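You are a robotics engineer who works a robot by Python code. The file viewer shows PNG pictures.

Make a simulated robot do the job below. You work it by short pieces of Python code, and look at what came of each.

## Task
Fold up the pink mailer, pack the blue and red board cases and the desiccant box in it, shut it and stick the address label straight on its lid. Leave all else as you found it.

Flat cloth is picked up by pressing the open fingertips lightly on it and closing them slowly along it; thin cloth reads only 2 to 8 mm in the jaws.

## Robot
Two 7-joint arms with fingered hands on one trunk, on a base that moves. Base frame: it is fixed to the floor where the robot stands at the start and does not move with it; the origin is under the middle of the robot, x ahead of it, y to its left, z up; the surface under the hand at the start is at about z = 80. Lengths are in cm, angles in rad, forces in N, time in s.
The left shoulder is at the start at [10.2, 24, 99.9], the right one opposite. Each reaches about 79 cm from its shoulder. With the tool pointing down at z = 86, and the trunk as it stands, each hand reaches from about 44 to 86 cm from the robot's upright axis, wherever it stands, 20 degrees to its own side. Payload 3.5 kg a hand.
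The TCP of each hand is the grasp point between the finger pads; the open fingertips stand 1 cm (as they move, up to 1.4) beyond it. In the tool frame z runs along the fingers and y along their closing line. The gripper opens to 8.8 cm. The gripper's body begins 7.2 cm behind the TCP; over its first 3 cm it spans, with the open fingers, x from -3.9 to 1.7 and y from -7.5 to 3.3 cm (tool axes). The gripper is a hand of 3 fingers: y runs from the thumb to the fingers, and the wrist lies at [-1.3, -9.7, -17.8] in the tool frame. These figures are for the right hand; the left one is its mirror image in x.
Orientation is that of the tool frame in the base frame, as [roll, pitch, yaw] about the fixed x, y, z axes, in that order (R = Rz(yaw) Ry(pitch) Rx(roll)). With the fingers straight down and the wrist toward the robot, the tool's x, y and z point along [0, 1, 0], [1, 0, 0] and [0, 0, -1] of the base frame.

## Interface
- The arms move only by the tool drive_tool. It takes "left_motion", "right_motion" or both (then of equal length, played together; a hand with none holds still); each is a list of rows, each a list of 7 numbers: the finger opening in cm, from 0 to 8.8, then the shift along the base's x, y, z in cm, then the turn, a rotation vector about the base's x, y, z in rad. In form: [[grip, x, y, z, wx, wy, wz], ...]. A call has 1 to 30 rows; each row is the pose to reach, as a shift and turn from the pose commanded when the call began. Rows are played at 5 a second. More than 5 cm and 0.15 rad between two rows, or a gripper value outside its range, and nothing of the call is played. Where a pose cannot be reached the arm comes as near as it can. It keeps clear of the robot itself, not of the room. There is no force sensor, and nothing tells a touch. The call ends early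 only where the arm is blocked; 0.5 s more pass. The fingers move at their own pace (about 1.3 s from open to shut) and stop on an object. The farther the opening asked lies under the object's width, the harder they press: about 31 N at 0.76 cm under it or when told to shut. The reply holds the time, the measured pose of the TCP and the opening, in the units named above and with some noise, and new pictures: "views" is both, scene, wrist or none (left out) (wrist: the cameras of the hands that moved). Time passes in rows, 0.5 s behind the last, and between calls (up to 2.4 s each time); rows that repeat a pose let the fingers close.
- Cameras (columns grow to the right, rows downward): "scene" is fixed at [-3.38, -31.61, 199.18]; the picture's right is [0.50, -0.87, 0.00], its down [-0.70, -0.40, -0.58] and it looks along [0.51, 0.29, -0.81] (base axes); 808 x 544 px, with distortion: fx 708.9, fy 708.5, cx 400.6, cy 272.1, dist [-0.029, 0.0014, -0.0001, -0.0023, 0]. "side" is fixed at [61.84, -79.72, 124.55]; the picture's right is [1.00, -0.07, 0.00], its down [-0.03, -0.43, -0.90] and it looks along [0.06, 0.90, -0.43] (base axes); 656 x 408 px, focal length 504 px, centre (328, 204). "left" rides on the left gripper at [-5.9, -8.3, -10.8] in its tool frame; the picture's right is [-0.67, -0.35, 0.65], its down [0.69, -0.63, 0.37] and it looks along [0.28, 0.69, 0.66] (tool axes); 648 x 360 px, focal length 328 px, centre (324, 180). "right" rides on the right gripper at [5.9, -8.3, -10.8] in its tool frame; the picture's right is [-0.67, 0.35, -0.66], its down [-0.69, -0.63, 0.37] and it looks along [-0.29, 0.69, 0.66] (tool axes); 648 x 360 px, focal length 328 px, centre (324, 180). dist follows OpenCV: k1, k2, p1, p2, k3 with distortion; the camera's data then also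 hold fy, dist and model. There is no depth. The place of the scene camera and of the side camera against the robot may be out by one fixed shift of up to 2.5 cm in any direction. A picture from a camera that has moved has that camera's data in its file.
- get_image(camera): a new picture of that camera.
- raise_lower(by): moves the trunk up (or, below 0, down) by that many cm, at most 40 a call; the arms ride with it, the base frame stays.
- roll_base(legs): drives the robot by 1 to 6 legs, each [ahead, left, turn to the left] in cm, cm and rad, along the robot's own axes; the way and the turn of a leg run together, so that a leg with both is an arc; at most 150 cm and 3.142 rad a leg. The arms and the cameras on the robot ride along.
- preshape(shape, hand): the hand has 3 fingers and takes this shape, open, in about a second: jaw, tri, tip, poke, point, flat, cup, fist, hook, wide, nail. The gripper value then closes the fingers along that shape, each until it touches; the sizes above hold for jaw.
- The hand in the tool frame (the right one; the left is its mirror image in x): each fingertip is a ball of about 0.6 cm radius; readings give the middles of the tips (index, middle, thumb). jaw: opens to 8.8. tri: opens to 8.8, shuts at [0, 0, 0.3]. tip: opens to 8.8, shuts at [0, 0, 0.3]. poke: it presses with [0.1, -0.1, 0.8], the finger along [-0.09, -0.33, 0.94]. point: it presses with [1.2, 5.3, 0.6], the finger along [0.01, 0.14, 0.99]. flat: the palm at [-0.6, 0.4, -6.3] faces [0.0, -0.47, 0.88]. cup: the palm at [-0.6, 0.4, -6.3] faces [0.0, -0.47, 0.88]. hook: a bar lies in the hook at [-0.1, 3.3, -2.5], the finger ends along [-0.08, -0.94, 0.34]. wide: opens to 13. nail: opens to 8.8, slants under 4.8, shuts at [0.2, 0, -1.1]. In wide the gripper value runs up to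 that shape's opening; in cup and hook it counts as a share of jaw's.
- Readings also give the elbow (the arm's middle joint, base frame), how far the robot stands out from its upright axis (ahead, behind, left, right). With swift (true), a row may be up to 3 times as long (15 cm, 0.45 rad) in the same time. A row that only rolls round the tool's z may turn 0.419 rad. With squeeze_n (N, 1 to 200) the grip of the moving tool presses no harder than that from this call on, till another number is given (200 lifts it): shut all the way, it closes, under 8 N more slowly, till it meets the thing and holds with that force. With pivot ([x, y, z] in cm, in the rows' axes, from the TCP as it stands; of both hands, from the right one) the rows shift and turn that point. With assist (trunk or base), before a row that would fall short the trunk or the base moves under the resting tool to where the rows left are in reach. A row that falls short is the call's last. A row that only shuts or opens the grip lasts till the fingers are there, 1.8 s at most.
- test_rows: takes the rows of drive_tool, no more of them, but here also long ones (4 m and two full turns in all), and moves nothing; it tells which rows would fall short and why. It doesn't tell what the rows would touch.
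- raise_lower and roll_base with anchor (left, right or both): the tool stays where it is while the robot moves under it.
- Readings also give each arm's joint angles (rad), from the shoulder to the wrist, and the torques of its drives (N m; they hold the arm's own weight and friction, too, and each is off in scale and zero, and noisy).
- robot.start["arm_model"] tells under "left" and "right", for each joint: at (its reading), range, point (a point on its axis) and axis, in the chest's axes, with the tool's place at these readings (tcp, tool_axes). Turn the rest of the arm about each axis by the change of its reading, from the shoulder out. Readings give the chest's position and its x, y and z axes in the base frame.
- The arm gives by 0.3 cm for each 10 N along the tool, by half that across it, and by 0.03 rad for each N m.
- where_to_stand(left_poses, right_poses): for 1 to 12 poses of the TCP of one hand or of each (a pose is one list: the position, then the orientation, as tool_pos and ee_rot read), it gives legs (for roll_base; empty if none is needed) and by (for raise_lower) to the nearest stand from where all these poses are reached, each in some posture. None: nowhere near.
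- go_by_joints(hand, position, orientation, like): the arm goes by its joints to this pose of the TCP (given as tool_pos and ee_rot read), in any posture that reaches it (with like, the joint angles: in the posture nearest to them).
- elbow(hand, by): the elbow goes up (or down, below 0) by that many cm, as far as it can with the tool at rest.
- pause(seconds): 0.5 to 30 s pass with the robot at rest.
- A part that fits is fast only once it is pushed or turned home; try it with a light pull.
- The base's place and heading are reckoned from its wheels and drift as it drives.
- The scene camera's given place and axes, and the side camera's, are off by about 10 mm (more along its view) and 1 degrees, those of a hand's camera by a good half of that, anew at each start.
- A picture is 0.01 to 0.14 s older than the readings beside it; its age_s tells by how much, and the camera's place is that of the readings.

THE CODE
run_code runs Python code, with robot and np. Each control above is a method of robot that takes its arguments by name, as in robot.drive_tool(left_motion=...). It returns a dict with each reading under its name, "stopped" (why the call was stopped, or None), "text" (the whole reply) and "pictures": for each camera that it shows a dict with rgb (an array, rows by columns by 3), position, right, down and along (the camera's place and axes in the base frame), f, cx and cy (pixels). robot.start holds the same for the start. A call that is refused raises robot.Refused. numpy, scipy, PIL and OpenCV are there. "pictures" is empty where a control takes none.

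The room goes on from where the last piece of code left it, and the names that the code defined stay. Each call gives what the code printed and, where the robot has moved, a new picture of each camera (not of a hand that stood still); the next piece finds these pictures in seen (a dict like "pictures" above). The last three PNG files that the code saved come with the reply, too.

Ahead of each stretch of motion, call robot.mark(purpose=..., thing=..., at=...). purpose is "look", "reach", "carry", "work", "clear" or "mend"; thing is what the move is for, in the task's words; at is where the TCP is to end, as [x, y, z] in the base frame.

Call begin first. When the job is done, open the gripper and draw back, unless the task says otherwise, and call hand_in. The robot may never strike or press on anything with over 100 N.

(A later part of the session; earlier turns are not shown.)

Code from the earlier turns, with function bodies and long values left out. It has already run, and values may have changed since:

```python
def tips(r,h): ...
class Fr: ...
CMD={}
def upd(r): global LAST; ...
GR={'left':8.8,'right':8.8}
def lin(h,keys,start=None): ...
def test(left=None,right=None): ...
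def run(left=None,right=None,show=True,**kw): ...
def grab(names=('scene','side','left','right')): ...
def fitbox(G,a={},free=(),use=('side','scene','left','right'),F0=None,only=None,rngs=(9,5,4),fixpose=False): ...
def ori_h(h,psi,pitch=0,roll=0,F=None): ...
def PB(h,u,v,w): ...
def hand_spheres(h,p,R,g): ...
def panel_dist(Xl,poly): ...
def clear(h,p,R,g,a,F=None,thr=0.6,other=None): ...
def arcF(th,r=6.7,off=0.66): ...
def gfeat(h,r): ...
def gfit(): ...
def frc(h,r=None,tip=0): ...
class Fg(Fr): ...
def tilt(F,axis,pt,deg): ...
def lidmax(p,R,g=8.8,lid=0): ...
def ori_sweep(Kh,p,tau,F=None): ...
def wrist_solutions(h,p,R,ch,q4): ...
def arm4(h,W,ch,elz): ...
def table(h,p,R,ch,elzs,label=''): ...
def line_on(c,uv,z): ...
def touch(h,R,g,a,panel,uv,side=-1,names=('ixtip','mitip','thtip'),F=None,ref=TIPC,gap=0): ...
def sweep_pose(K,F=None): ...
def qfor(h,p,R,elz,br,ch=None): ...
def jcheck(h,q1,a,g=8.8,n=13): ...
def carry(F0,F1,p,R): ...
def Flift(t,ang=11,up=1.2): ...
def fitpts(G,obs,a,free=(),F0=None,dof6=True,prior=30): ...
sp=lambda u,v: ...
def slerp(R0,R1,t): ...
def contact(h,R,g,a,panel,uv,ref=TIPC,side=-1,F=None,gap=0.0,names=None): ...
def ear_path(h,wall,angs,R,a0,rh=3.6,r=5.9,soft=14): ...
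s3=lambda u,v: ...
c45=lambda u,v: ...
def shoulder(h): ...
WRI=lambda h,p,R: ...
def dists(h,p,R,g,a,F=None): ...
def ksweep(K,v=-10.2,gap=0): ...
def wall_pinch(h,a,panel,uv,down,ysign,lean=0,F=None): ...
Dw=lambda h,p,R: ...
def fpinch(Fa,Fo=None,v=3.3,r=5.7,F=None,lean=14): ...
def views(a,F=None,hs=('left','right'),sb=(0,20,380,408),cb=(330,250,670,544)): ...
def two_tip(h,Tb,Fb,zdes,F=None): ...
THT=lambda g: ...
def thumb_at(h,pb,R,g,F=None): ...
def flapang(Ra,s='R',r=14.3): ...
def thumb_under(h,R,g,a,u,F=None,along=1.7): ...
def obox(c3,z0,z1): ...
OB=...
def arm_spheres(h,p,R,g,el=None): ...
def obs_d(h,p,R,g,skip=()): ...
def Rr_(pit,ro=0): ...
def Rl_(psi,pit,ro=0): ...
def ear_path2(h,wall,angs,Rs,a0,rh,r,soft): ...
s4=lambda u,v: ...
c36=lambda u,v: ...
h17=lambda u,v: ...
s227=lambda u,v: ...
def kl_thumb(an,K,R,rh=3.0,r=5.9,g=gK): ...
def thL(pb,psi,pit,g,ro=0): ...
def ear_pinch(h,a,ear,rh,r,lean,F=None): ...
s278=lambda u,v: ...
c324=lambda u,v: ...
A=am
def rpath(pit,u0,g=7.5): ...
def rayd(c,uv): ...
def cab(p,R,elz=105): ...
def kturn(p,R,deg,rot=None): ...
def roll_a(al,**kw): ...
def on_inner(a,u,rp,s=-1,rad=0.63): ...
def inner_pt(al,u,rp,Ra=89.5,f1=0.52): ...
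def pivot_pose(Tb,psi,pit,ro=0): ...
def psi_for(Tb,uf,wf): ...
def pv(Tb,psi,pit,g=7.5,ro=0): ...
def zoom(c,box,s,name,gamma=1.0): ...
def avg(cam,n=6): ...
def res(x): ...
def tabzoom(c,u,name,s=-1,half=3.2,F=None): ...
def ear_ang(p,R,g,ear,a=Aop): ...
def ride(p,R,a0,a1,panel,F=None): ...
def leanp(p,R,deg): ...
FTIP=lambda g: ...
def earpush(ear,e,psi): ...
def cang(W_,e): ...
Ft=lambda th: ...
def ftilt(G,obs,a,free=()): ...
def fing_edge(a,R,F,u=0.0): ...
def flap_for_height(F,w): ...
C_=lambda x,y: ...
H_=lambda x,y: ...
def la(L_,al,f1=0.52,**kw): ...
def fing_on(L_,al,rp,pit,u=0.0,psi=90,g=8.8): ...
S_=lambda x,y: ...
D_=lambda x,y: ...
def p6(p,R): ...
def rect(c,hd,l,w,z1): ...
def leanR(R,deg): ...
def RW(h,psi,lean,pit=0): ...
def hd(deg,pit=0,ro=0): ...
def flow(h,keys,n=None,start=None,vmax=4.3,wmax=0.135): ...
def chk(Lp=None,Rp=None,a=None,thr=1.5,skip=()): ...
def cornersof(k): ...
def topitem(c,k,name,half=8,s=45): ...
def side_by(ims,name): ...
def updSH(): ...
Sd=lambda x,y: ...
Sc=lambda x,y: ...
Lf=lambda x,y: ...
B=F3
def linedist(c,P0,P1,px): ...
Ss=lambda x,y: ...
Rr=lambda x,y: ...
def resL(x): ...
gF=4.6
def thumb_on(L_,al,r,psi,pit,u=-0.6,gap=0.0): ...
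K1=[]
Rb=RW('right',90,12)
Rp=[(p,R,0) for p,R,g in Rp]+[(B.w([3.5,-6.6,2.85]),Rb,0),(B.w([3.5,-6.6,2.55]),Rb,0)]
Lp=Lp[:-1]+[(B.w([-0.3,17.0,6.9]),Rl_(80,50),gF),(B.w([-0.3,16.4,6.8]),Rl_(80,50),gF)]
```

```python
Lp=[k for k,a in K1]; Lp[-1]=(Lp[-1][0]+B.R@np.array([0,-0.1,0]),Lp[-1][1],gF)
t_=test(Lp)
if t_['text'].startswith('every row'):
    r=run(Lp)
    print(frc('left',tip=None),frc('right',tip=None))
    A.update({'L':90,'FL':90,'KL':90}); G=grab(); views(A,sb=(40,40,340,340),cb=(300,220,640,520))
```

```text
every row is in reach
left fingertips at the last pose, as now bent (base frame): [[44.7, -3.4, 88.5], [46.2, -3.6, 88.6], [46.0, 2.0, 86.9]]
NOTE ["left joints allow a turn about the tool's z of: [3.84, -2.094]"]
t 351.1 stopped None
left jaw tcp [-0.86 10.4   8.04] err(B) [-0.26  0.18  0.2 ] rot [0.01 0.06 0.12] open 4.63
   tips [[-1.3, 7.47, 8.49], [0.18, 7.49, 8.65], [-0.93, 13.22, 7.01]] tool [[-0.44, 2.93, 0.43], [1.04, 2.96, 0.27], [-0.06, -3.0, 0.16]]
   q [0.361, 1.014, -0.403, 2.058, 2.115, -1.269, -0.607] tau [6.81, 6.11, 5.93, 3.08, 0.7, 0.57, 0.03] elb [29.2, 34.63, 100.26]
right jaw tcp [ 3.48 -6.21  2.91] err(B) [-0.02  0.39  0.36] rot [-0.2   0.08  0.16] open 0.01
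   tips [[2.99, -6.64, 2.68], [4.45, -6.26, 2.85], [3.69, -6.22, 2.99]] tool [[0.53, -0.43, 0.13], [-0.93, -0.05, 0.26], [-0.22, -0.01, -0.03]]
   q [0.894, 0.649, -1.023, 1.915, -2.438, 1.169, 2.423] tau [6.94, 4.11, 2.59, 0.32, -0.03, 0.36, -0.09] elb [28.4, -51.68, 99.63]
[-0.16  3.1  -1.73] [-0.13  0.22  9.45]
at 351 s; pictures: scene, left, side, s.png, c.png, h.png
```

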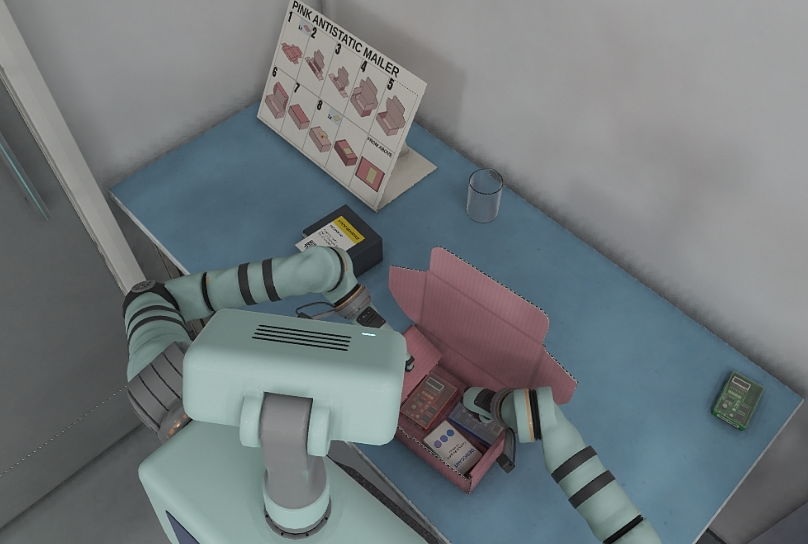

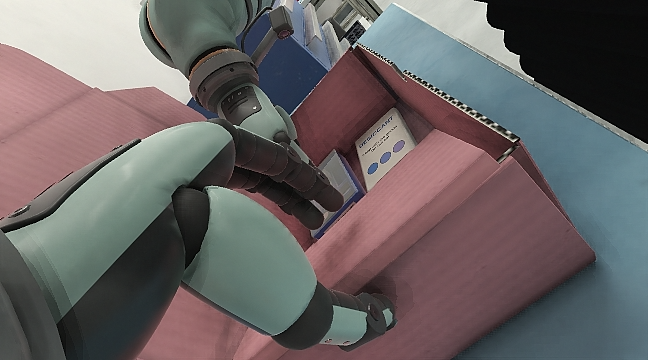

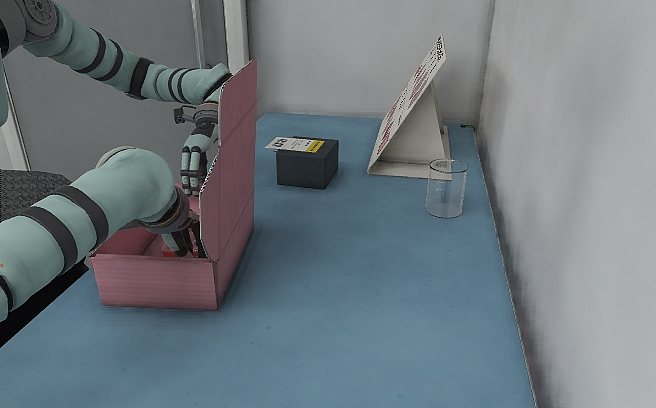

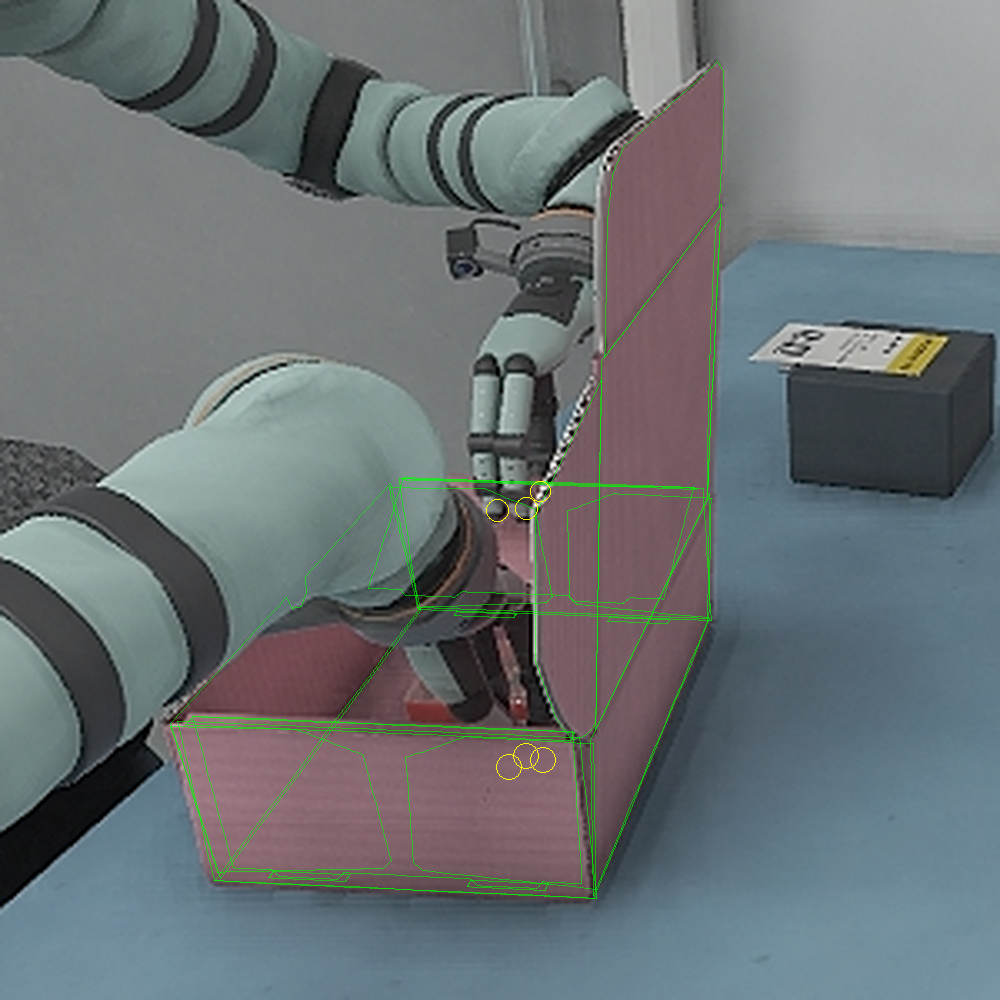

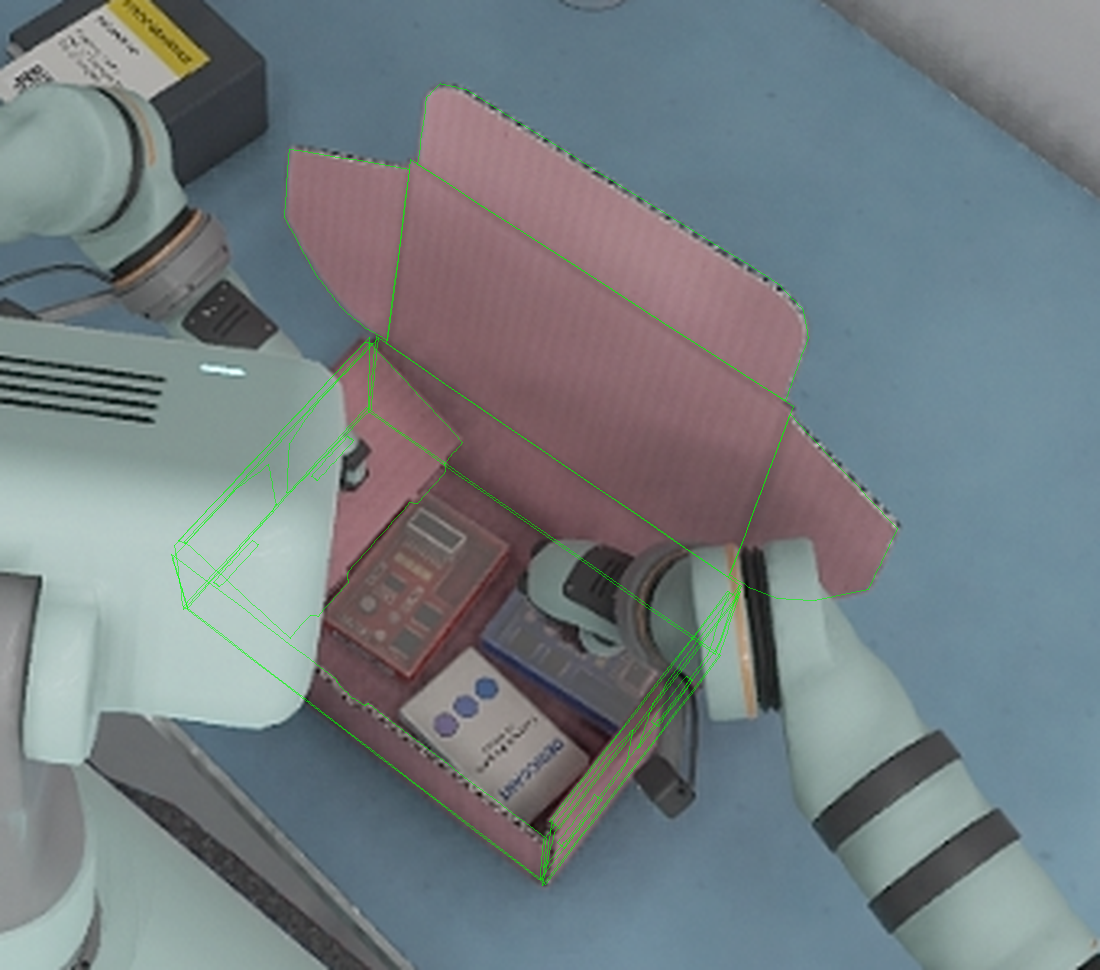

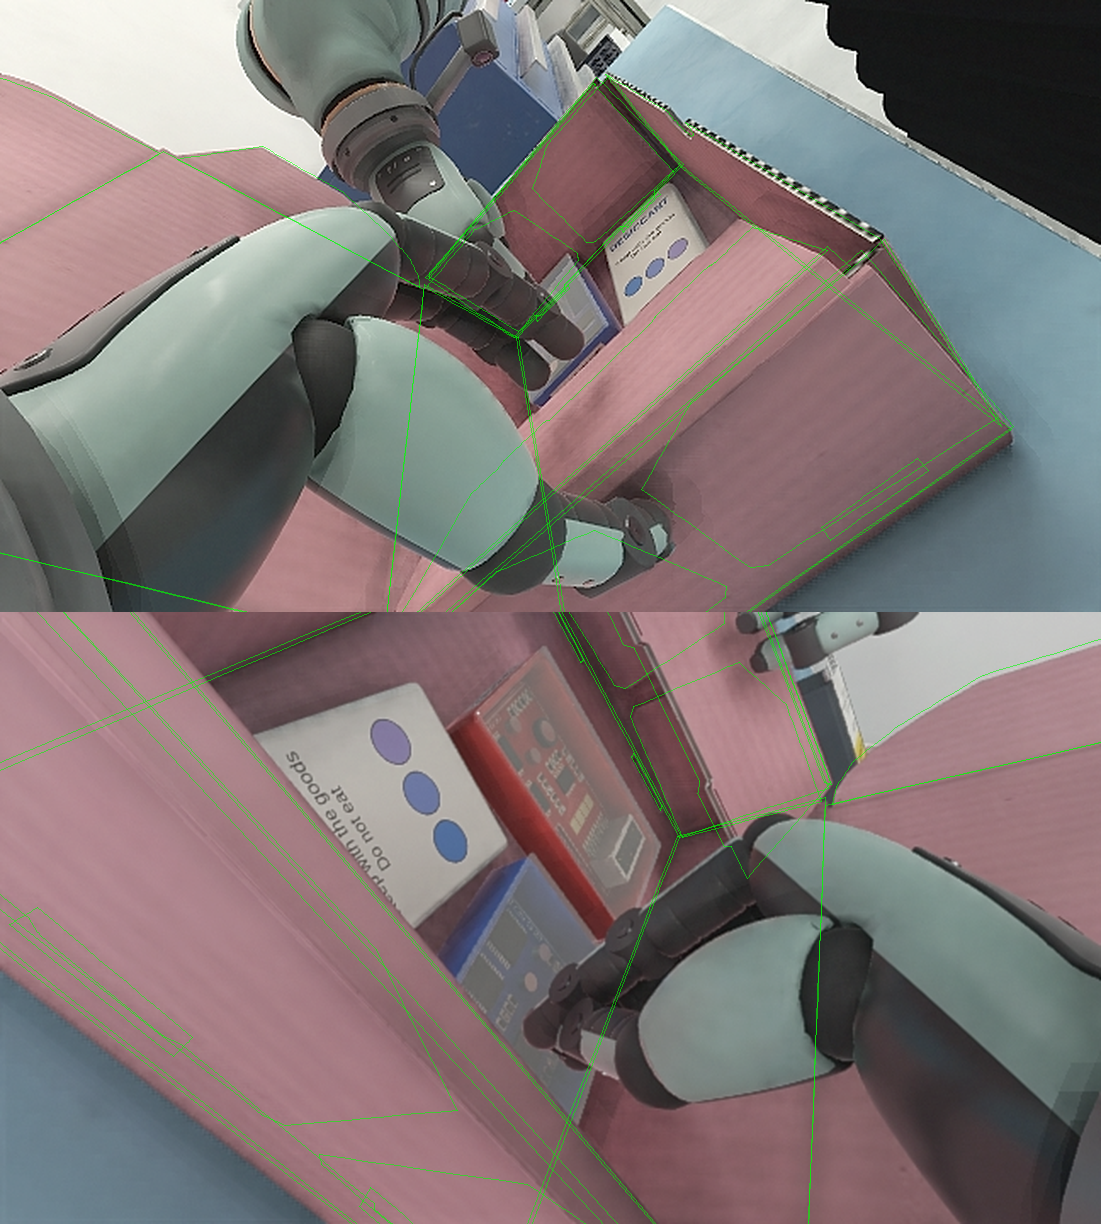

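```python
Lp=lin('left',[(1,B.w([-0.4,10.05,6.9]),Rl_(90,13),gF),(1,B.w([-0.2,9.95,5.7]),Rl_(90,10),gF),(1,B.w([-0.1,9.9,4.5]),Rl_(90,9),gF),(1,B.w([-0.1,9.9,3.5]),Rl_(90,9),gF),(1,B.w([-0.1,9.9,2.9]),Rl_(90,9),gF)])
r=run(Lp)
print(frc('left',tip=None),frc('right',tip=None))
G=grab(); views(la(90,143,0.5),sb=(40,40,340,340),cb=(300,220,640,520))
```

```text
NOTE ["left joints allow a turn about the tool's z of: [3.84, -2.443]"]
t 352.4 stopped None
left jaw tcp [-0.29  9.93  3.17] err(B) [-0.19  0.03  0.27] rot [ 0.26 -0.23  0.12] open 4.66
   tips [[-0.69, 6.96, 3.3], [0.76, 6.97, 3.36], [-0.32, 12.9, 2.51]] tool [[-0.41, 2.96, 0.32], [1.04, 2.96, 0.27], [-0.03, -3.03, 0.2]]
   q [0.417, 0.962, -0.536, 2.005, 1.916, -1.279, -0.543] tau [6.52, 5.13, 4.53, 3.73, 0.52, 0.64, 0.05] elb [30.22, 32.96, 99.36]
right jaw tcp [ 3.48 -6.21  2.91] err(B) [-0.02  0.39  0.36] rot [-0.2   0.08  0.16] open 0.01
   tips [[2.99, -6.64, 2.68], [4.45, -6.26, 2.85], [3.69, -6.22, 2.99]] tool [[0.53, -0.43, 0.13], [-0.93, -0.05, 0.26], [-0.22, -0.01, -0.03]]
   q [0.894, 0.649, -1.023, 1.915, -2.438, 1.169, 2.423] tau [7.26, 3.88, 2.7, 0.2, -0.03, 0.37, -0.02] elb [28.4, -51.68, 99.63]
[-0.41  4.93  2.42] [0.05 0.23 9.13]
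at 352 s; pictures: scene, left, side, s.png, c.png, h.png
```

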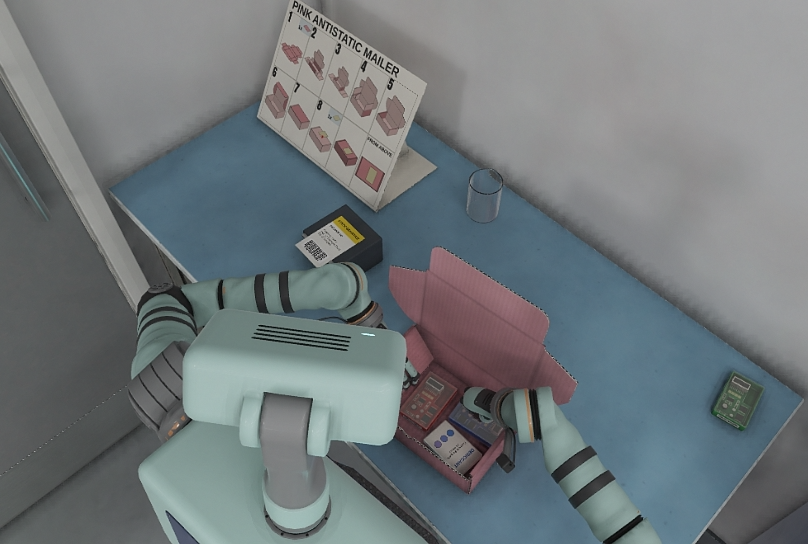

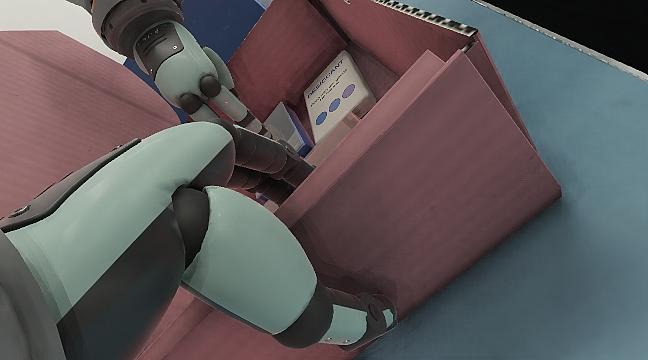

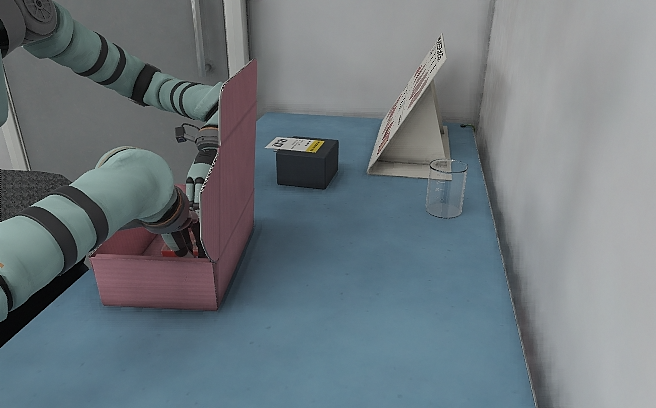

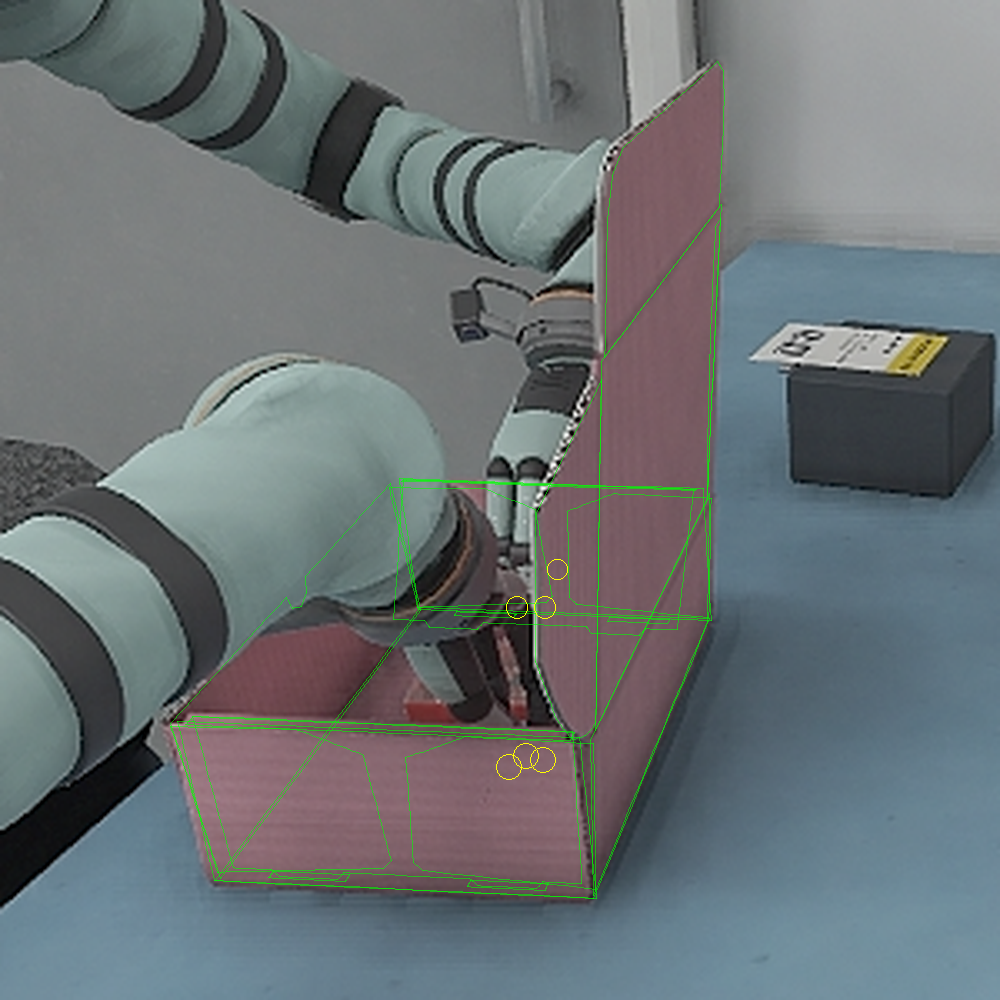

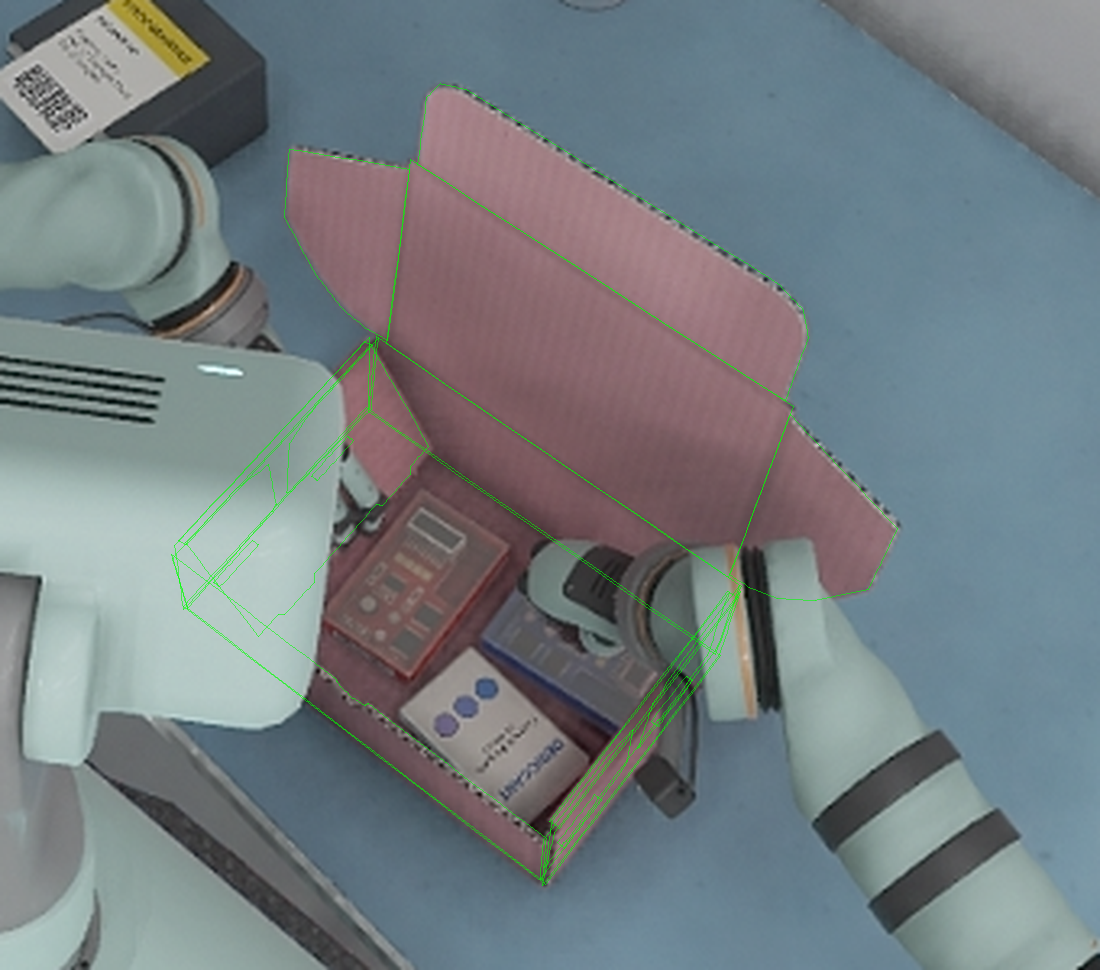

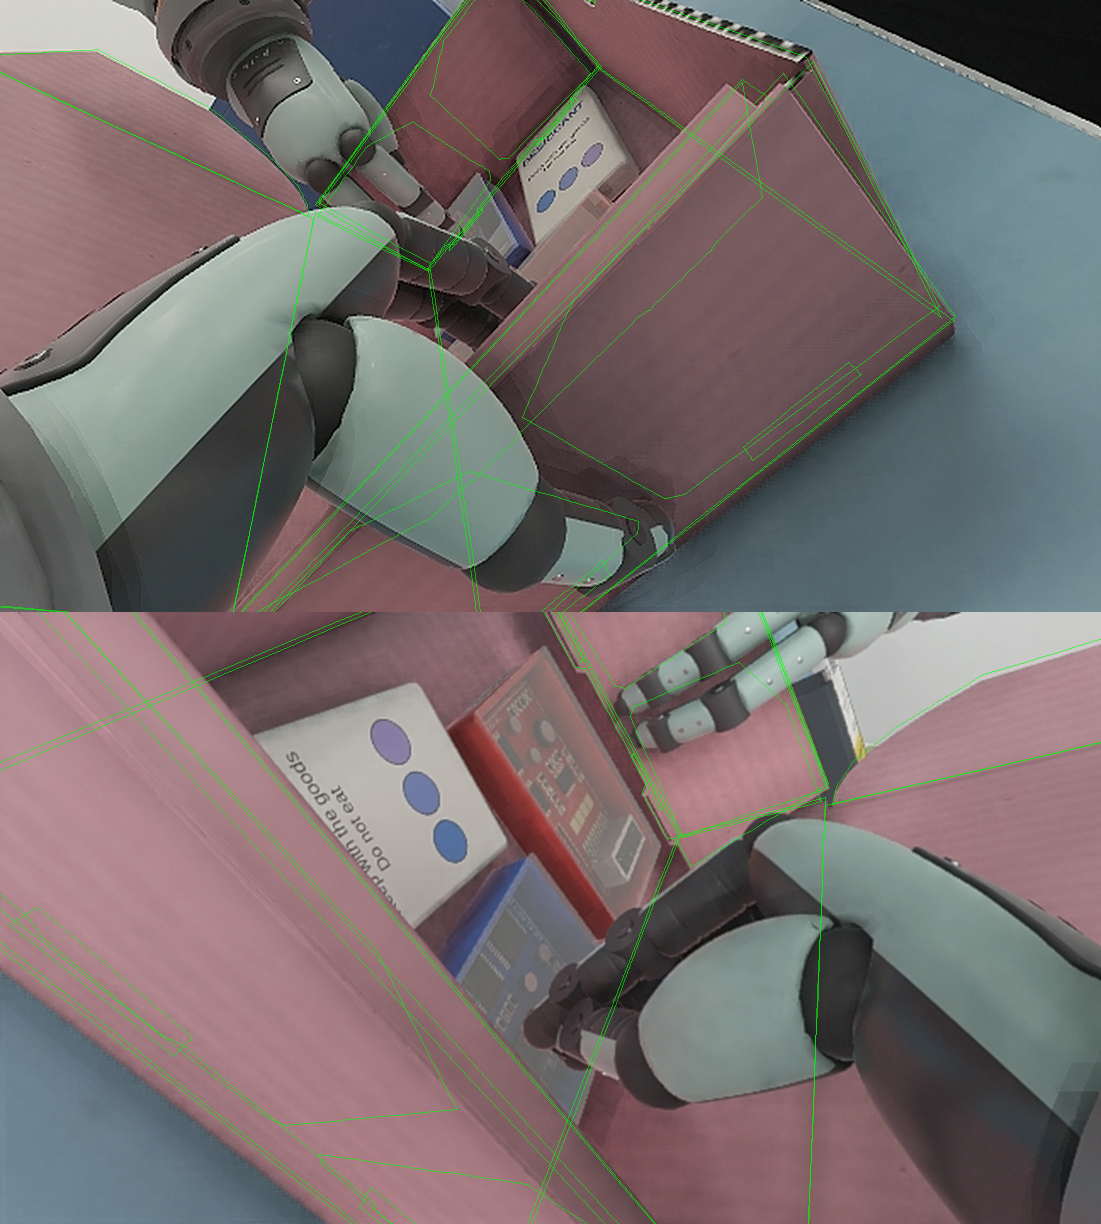

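```python
R=Rl_(90,9)
Lp=[(B.w([-0.1,9.95,2.85]),R,2.4),(B.w([-0.1,10.2,2.8]),R,2.4),(B.w([-0.1,10.55,2.7]),R,2.4),(B.w([-0.1,10.85,2.55]),R,2.4),(B.w([-0.1,11.05,2.4]),R,2.4)]
r=run(Lp,squeeze_n=200)
print(frc('left',tip=None),frc('right',tip=None))
c=avg('right',5); zoom(c,(300,0,520,170),6,'t1.png',0.6)
```

```text
NOTE ["left joints allow a turn about the tool's z of: [3.84, -2.618]"]
t 353.9 stopped None
left jaw tcp [-0.32 11.04  2.64] err(B) [-0.22 -0.01  0.24] rot [ 0.03 -0.23  0.18] open 1.84
   tips [[-0.82, 9.76, 2.67], [0.63, 9.59, 2.66], [-0.23, 11.99, 2.48]] tool [[-0.5, 1.27, 0.17], [0.95, 1.44, 0.21], [0.09, -0.96, 0.01]]
   q [0.389, 0.974, -0.52, 1.99, 1.939, -1.276, -0.59] tau [6.85, 8.11, 5.65, 2.27, 0.14, -0.2, -0.02] elb [29.51, 33.42, 99.43]
right jaw tcp [ 3.52 -6.25  2.9 ] err(B) [0.02 0.35 0.35] rot [-0.15 -0.03  0.11] open 0.01
   tips [[3.03, -6.69, 2.66], [4.49, -6.3, 2.84], [3.73, -6.26, 2.98]] tool [[0.53, -0.43, 0.13], [-0.93, -0.05, 0.26], [-0.22, -0.01, -0.03]]
   q [0.894, 0.648, -1.023, 1.913, -2.438, 1.169, 2.423] tau [6.78, 4.0, 2.6, 0.55, 0.09, 0.6, -0.02] elb [28.4, -51.68, 99.63]
[ 0.6  -2.98 -0.88] [1.16 1.42 8.57]
at 354 s; pictures: scene, left, side, t1.png
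```

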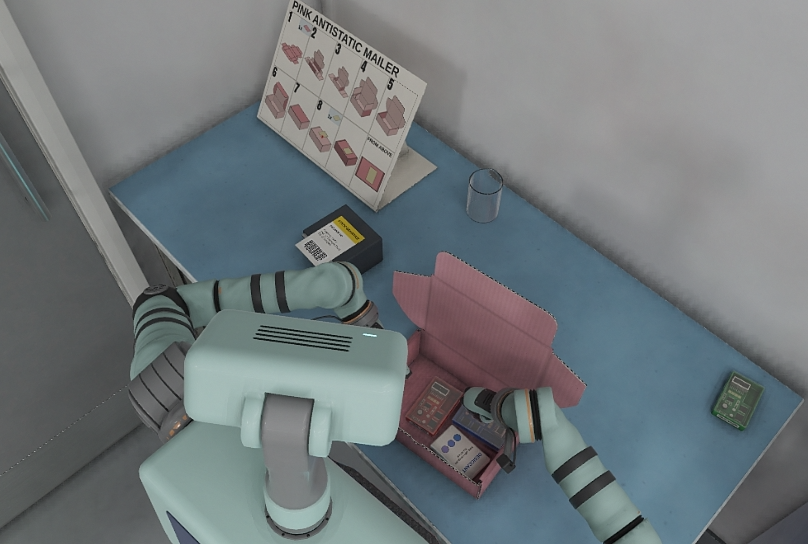

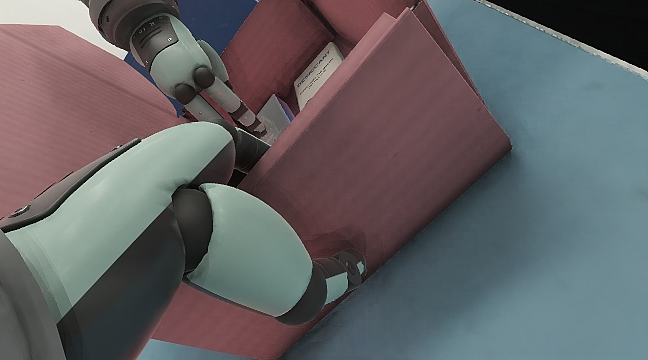

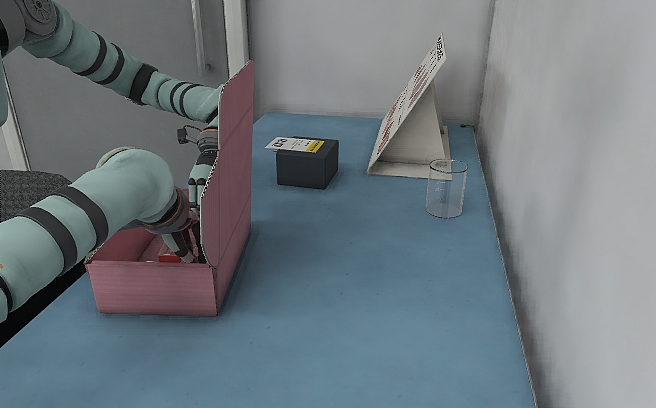

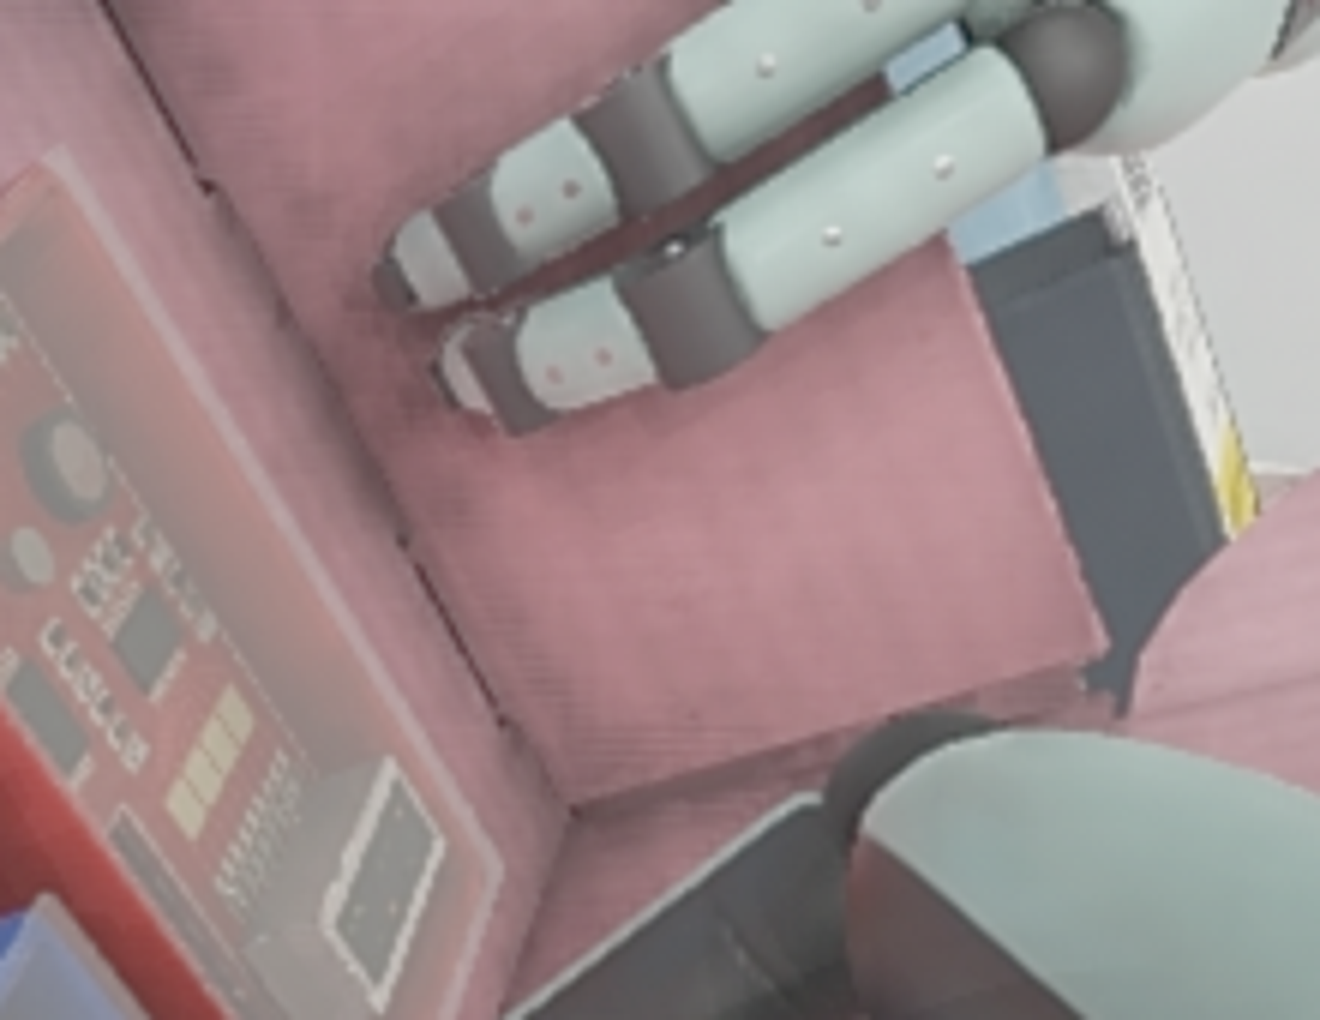

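```python
G=grab(); G['scene']=avg('scene',6); G['side']=avg('side',6)
A.update({'L':90,'L1':80,'L2':96})
F0=Fr(B.w([0,-1.3,0]),B.yaw)
F2,a2=fitbox(G,A,F0=F0,free=('lid','WL','WR'),only=('F','K','lid','WL','WR','flap','R'),use=('side','scene'),rngs=(5,4,3))
print(B.l(F2.o),np.degrees(F2.yaw))
views(a2,F=F2,sb=(40,40,340,340),cb=(300,220,640,520))
```

```text
n 64 rms 0.53 shift [ 0.32 -0.17  1.04] {'lid': 0.1, 'WL': 12.6, 'WR': 2.9}
[ 0.34 -1.42  0.  ] -7.274544613858323
at 354 s; pictures: s.png, c.png, h.png
```

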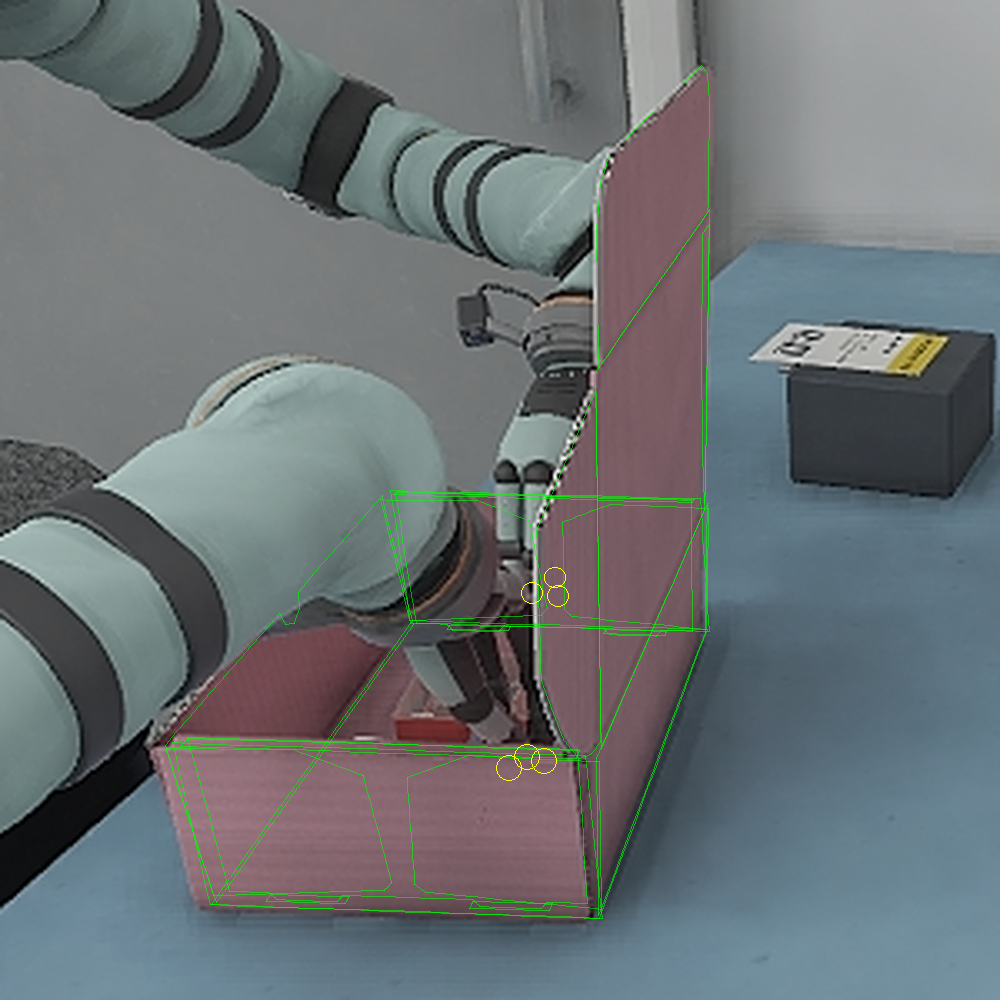

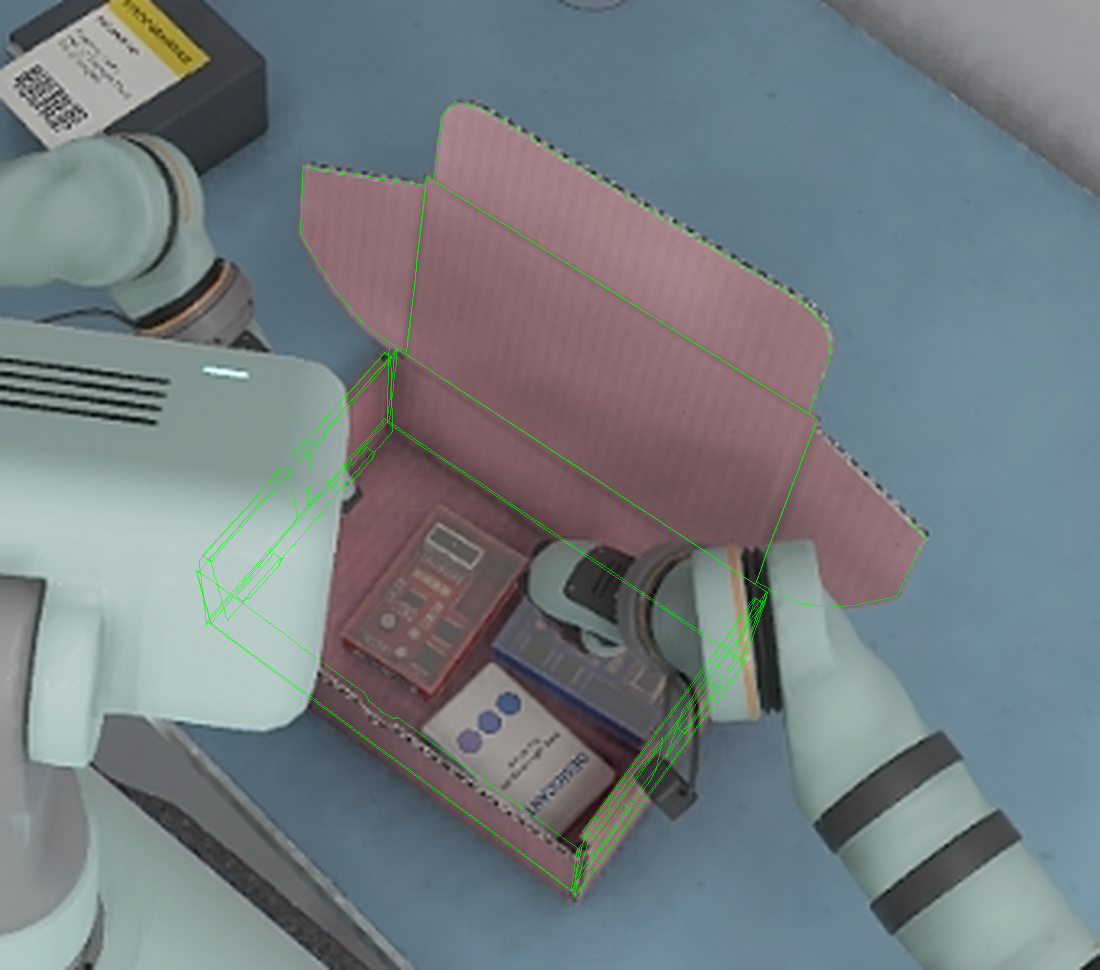

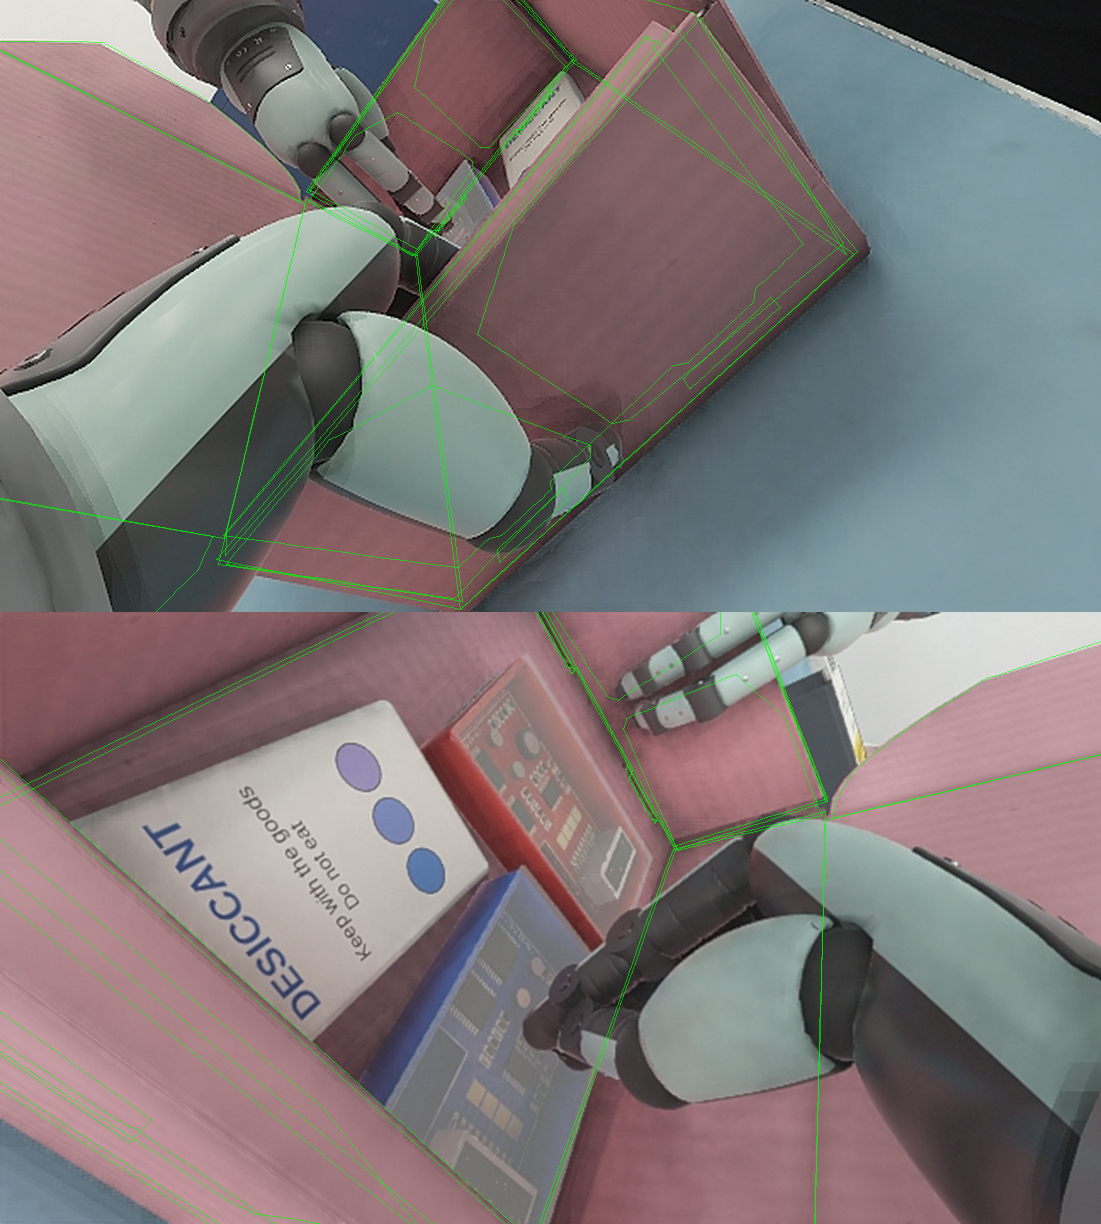

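```python
A.update({'F':84,'K':84,'lid':1.5,'WL':12.5,'WR':3})
F2,a2=fitbox(G,A,F0=Fr(F2.w([-0.5,0.05,0]),F2.yaw),free=('lid','WL','WR'),only=('F','K','lid','WL','WR','flap','R'),use=('side','scene'),rngs=(3,3))
B=F2; A.update({k:float(a2[k]) for k in('lid','WL','WR')}); print(B.o,np.degrees(B.yaw)); print(B.l(tips(LAST,'left')),B.l(CMD['left'][0]),B.l(CMD['right'][0]))
R=Rl_(90,9); v0=B.l(CMD['left'][0])[1]
Lp=[(B.w([-0.1,v0-0.1,1.7]),R,2.4),(B.w([-0.1,v0-0.2,1.1]),R,2.4),(B.w([-0.1,v0-0.25,0.6]),R,2.4)]
r=run(Lp)
print(frc('left',tip=None),frc('right',tip=None))
c=avg('right',6); zoom(c,(300,0,520,170),6,'t1.png',0.6); cprev=c
```

```text
n 64 rms 0.51 shift [ 0.21 -0.07 -0.  ] {'lid': 1.7, 'WL': 12.3, 'WR': 2.6}
[ 44.84 -12.23  80.11] -7.2785699965022195
[[-0.68 11.19  2.67]
 [ 0.77 11.    2.66]
 [-0.05 13.41  2.48]] [ 0.06 12.47  2.4 ] [ 3.34 -5.24  2.55]
NOTE ["left joints allow a turn about the tool's z of: [3.84, -2.443]"]
t 354.9 stopped None
left jaw tcp [-0.34 12.11  1.33] err(B) [-0.24 -0.11  0.73] rot [-0.43 -0.11  0.  ] open 2.46
   tips [[-0.79, 10.29, 1.3], [0.57, 10.31, 1.29], [-0.29, 13.89, 0.76]] tool [[-0.45, 1.79, 0.33], [0.91, 1.77, 0.34], [0.04, -1.85, 0.27]]
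   q [0.361, 0.937, -0.511, 1.97, 1.906, -1.269, -0.604] tau [2.14, 6.22, 0.91, -0.16, -1.12, -1.04, -0.18] elb [28.8, 32.82, 98.31]
right jaw tcp [ 3.34 -4.89  2.9 ] err(B) [-0.    0.35  0.35] rot [-0.2  -0.2   0.27] open 0.01
   tips [[2.84, -5.31, 2.66], [4.3, -4.95, 2.84], [3.55, -4.9, 2.98]] tool [[0.53, -0.43, 0.13], [-0.93, -0.05, 0.26], [-0.22, -0.01, -0.03]]
   q [0.894, 0.648, -1.023, 1.909, -2.436, 1.168, 2.419] tau [7.27, 2.72, 2.23, 1.06, 0.59, 0.53, 0.02] elb [28.4, -51.68, 99.63]
[-0.64  2.49 16.87] [ 2.92 -0.61  8.09]
at 355 s; pictures: scene, left, side, t1.png
```

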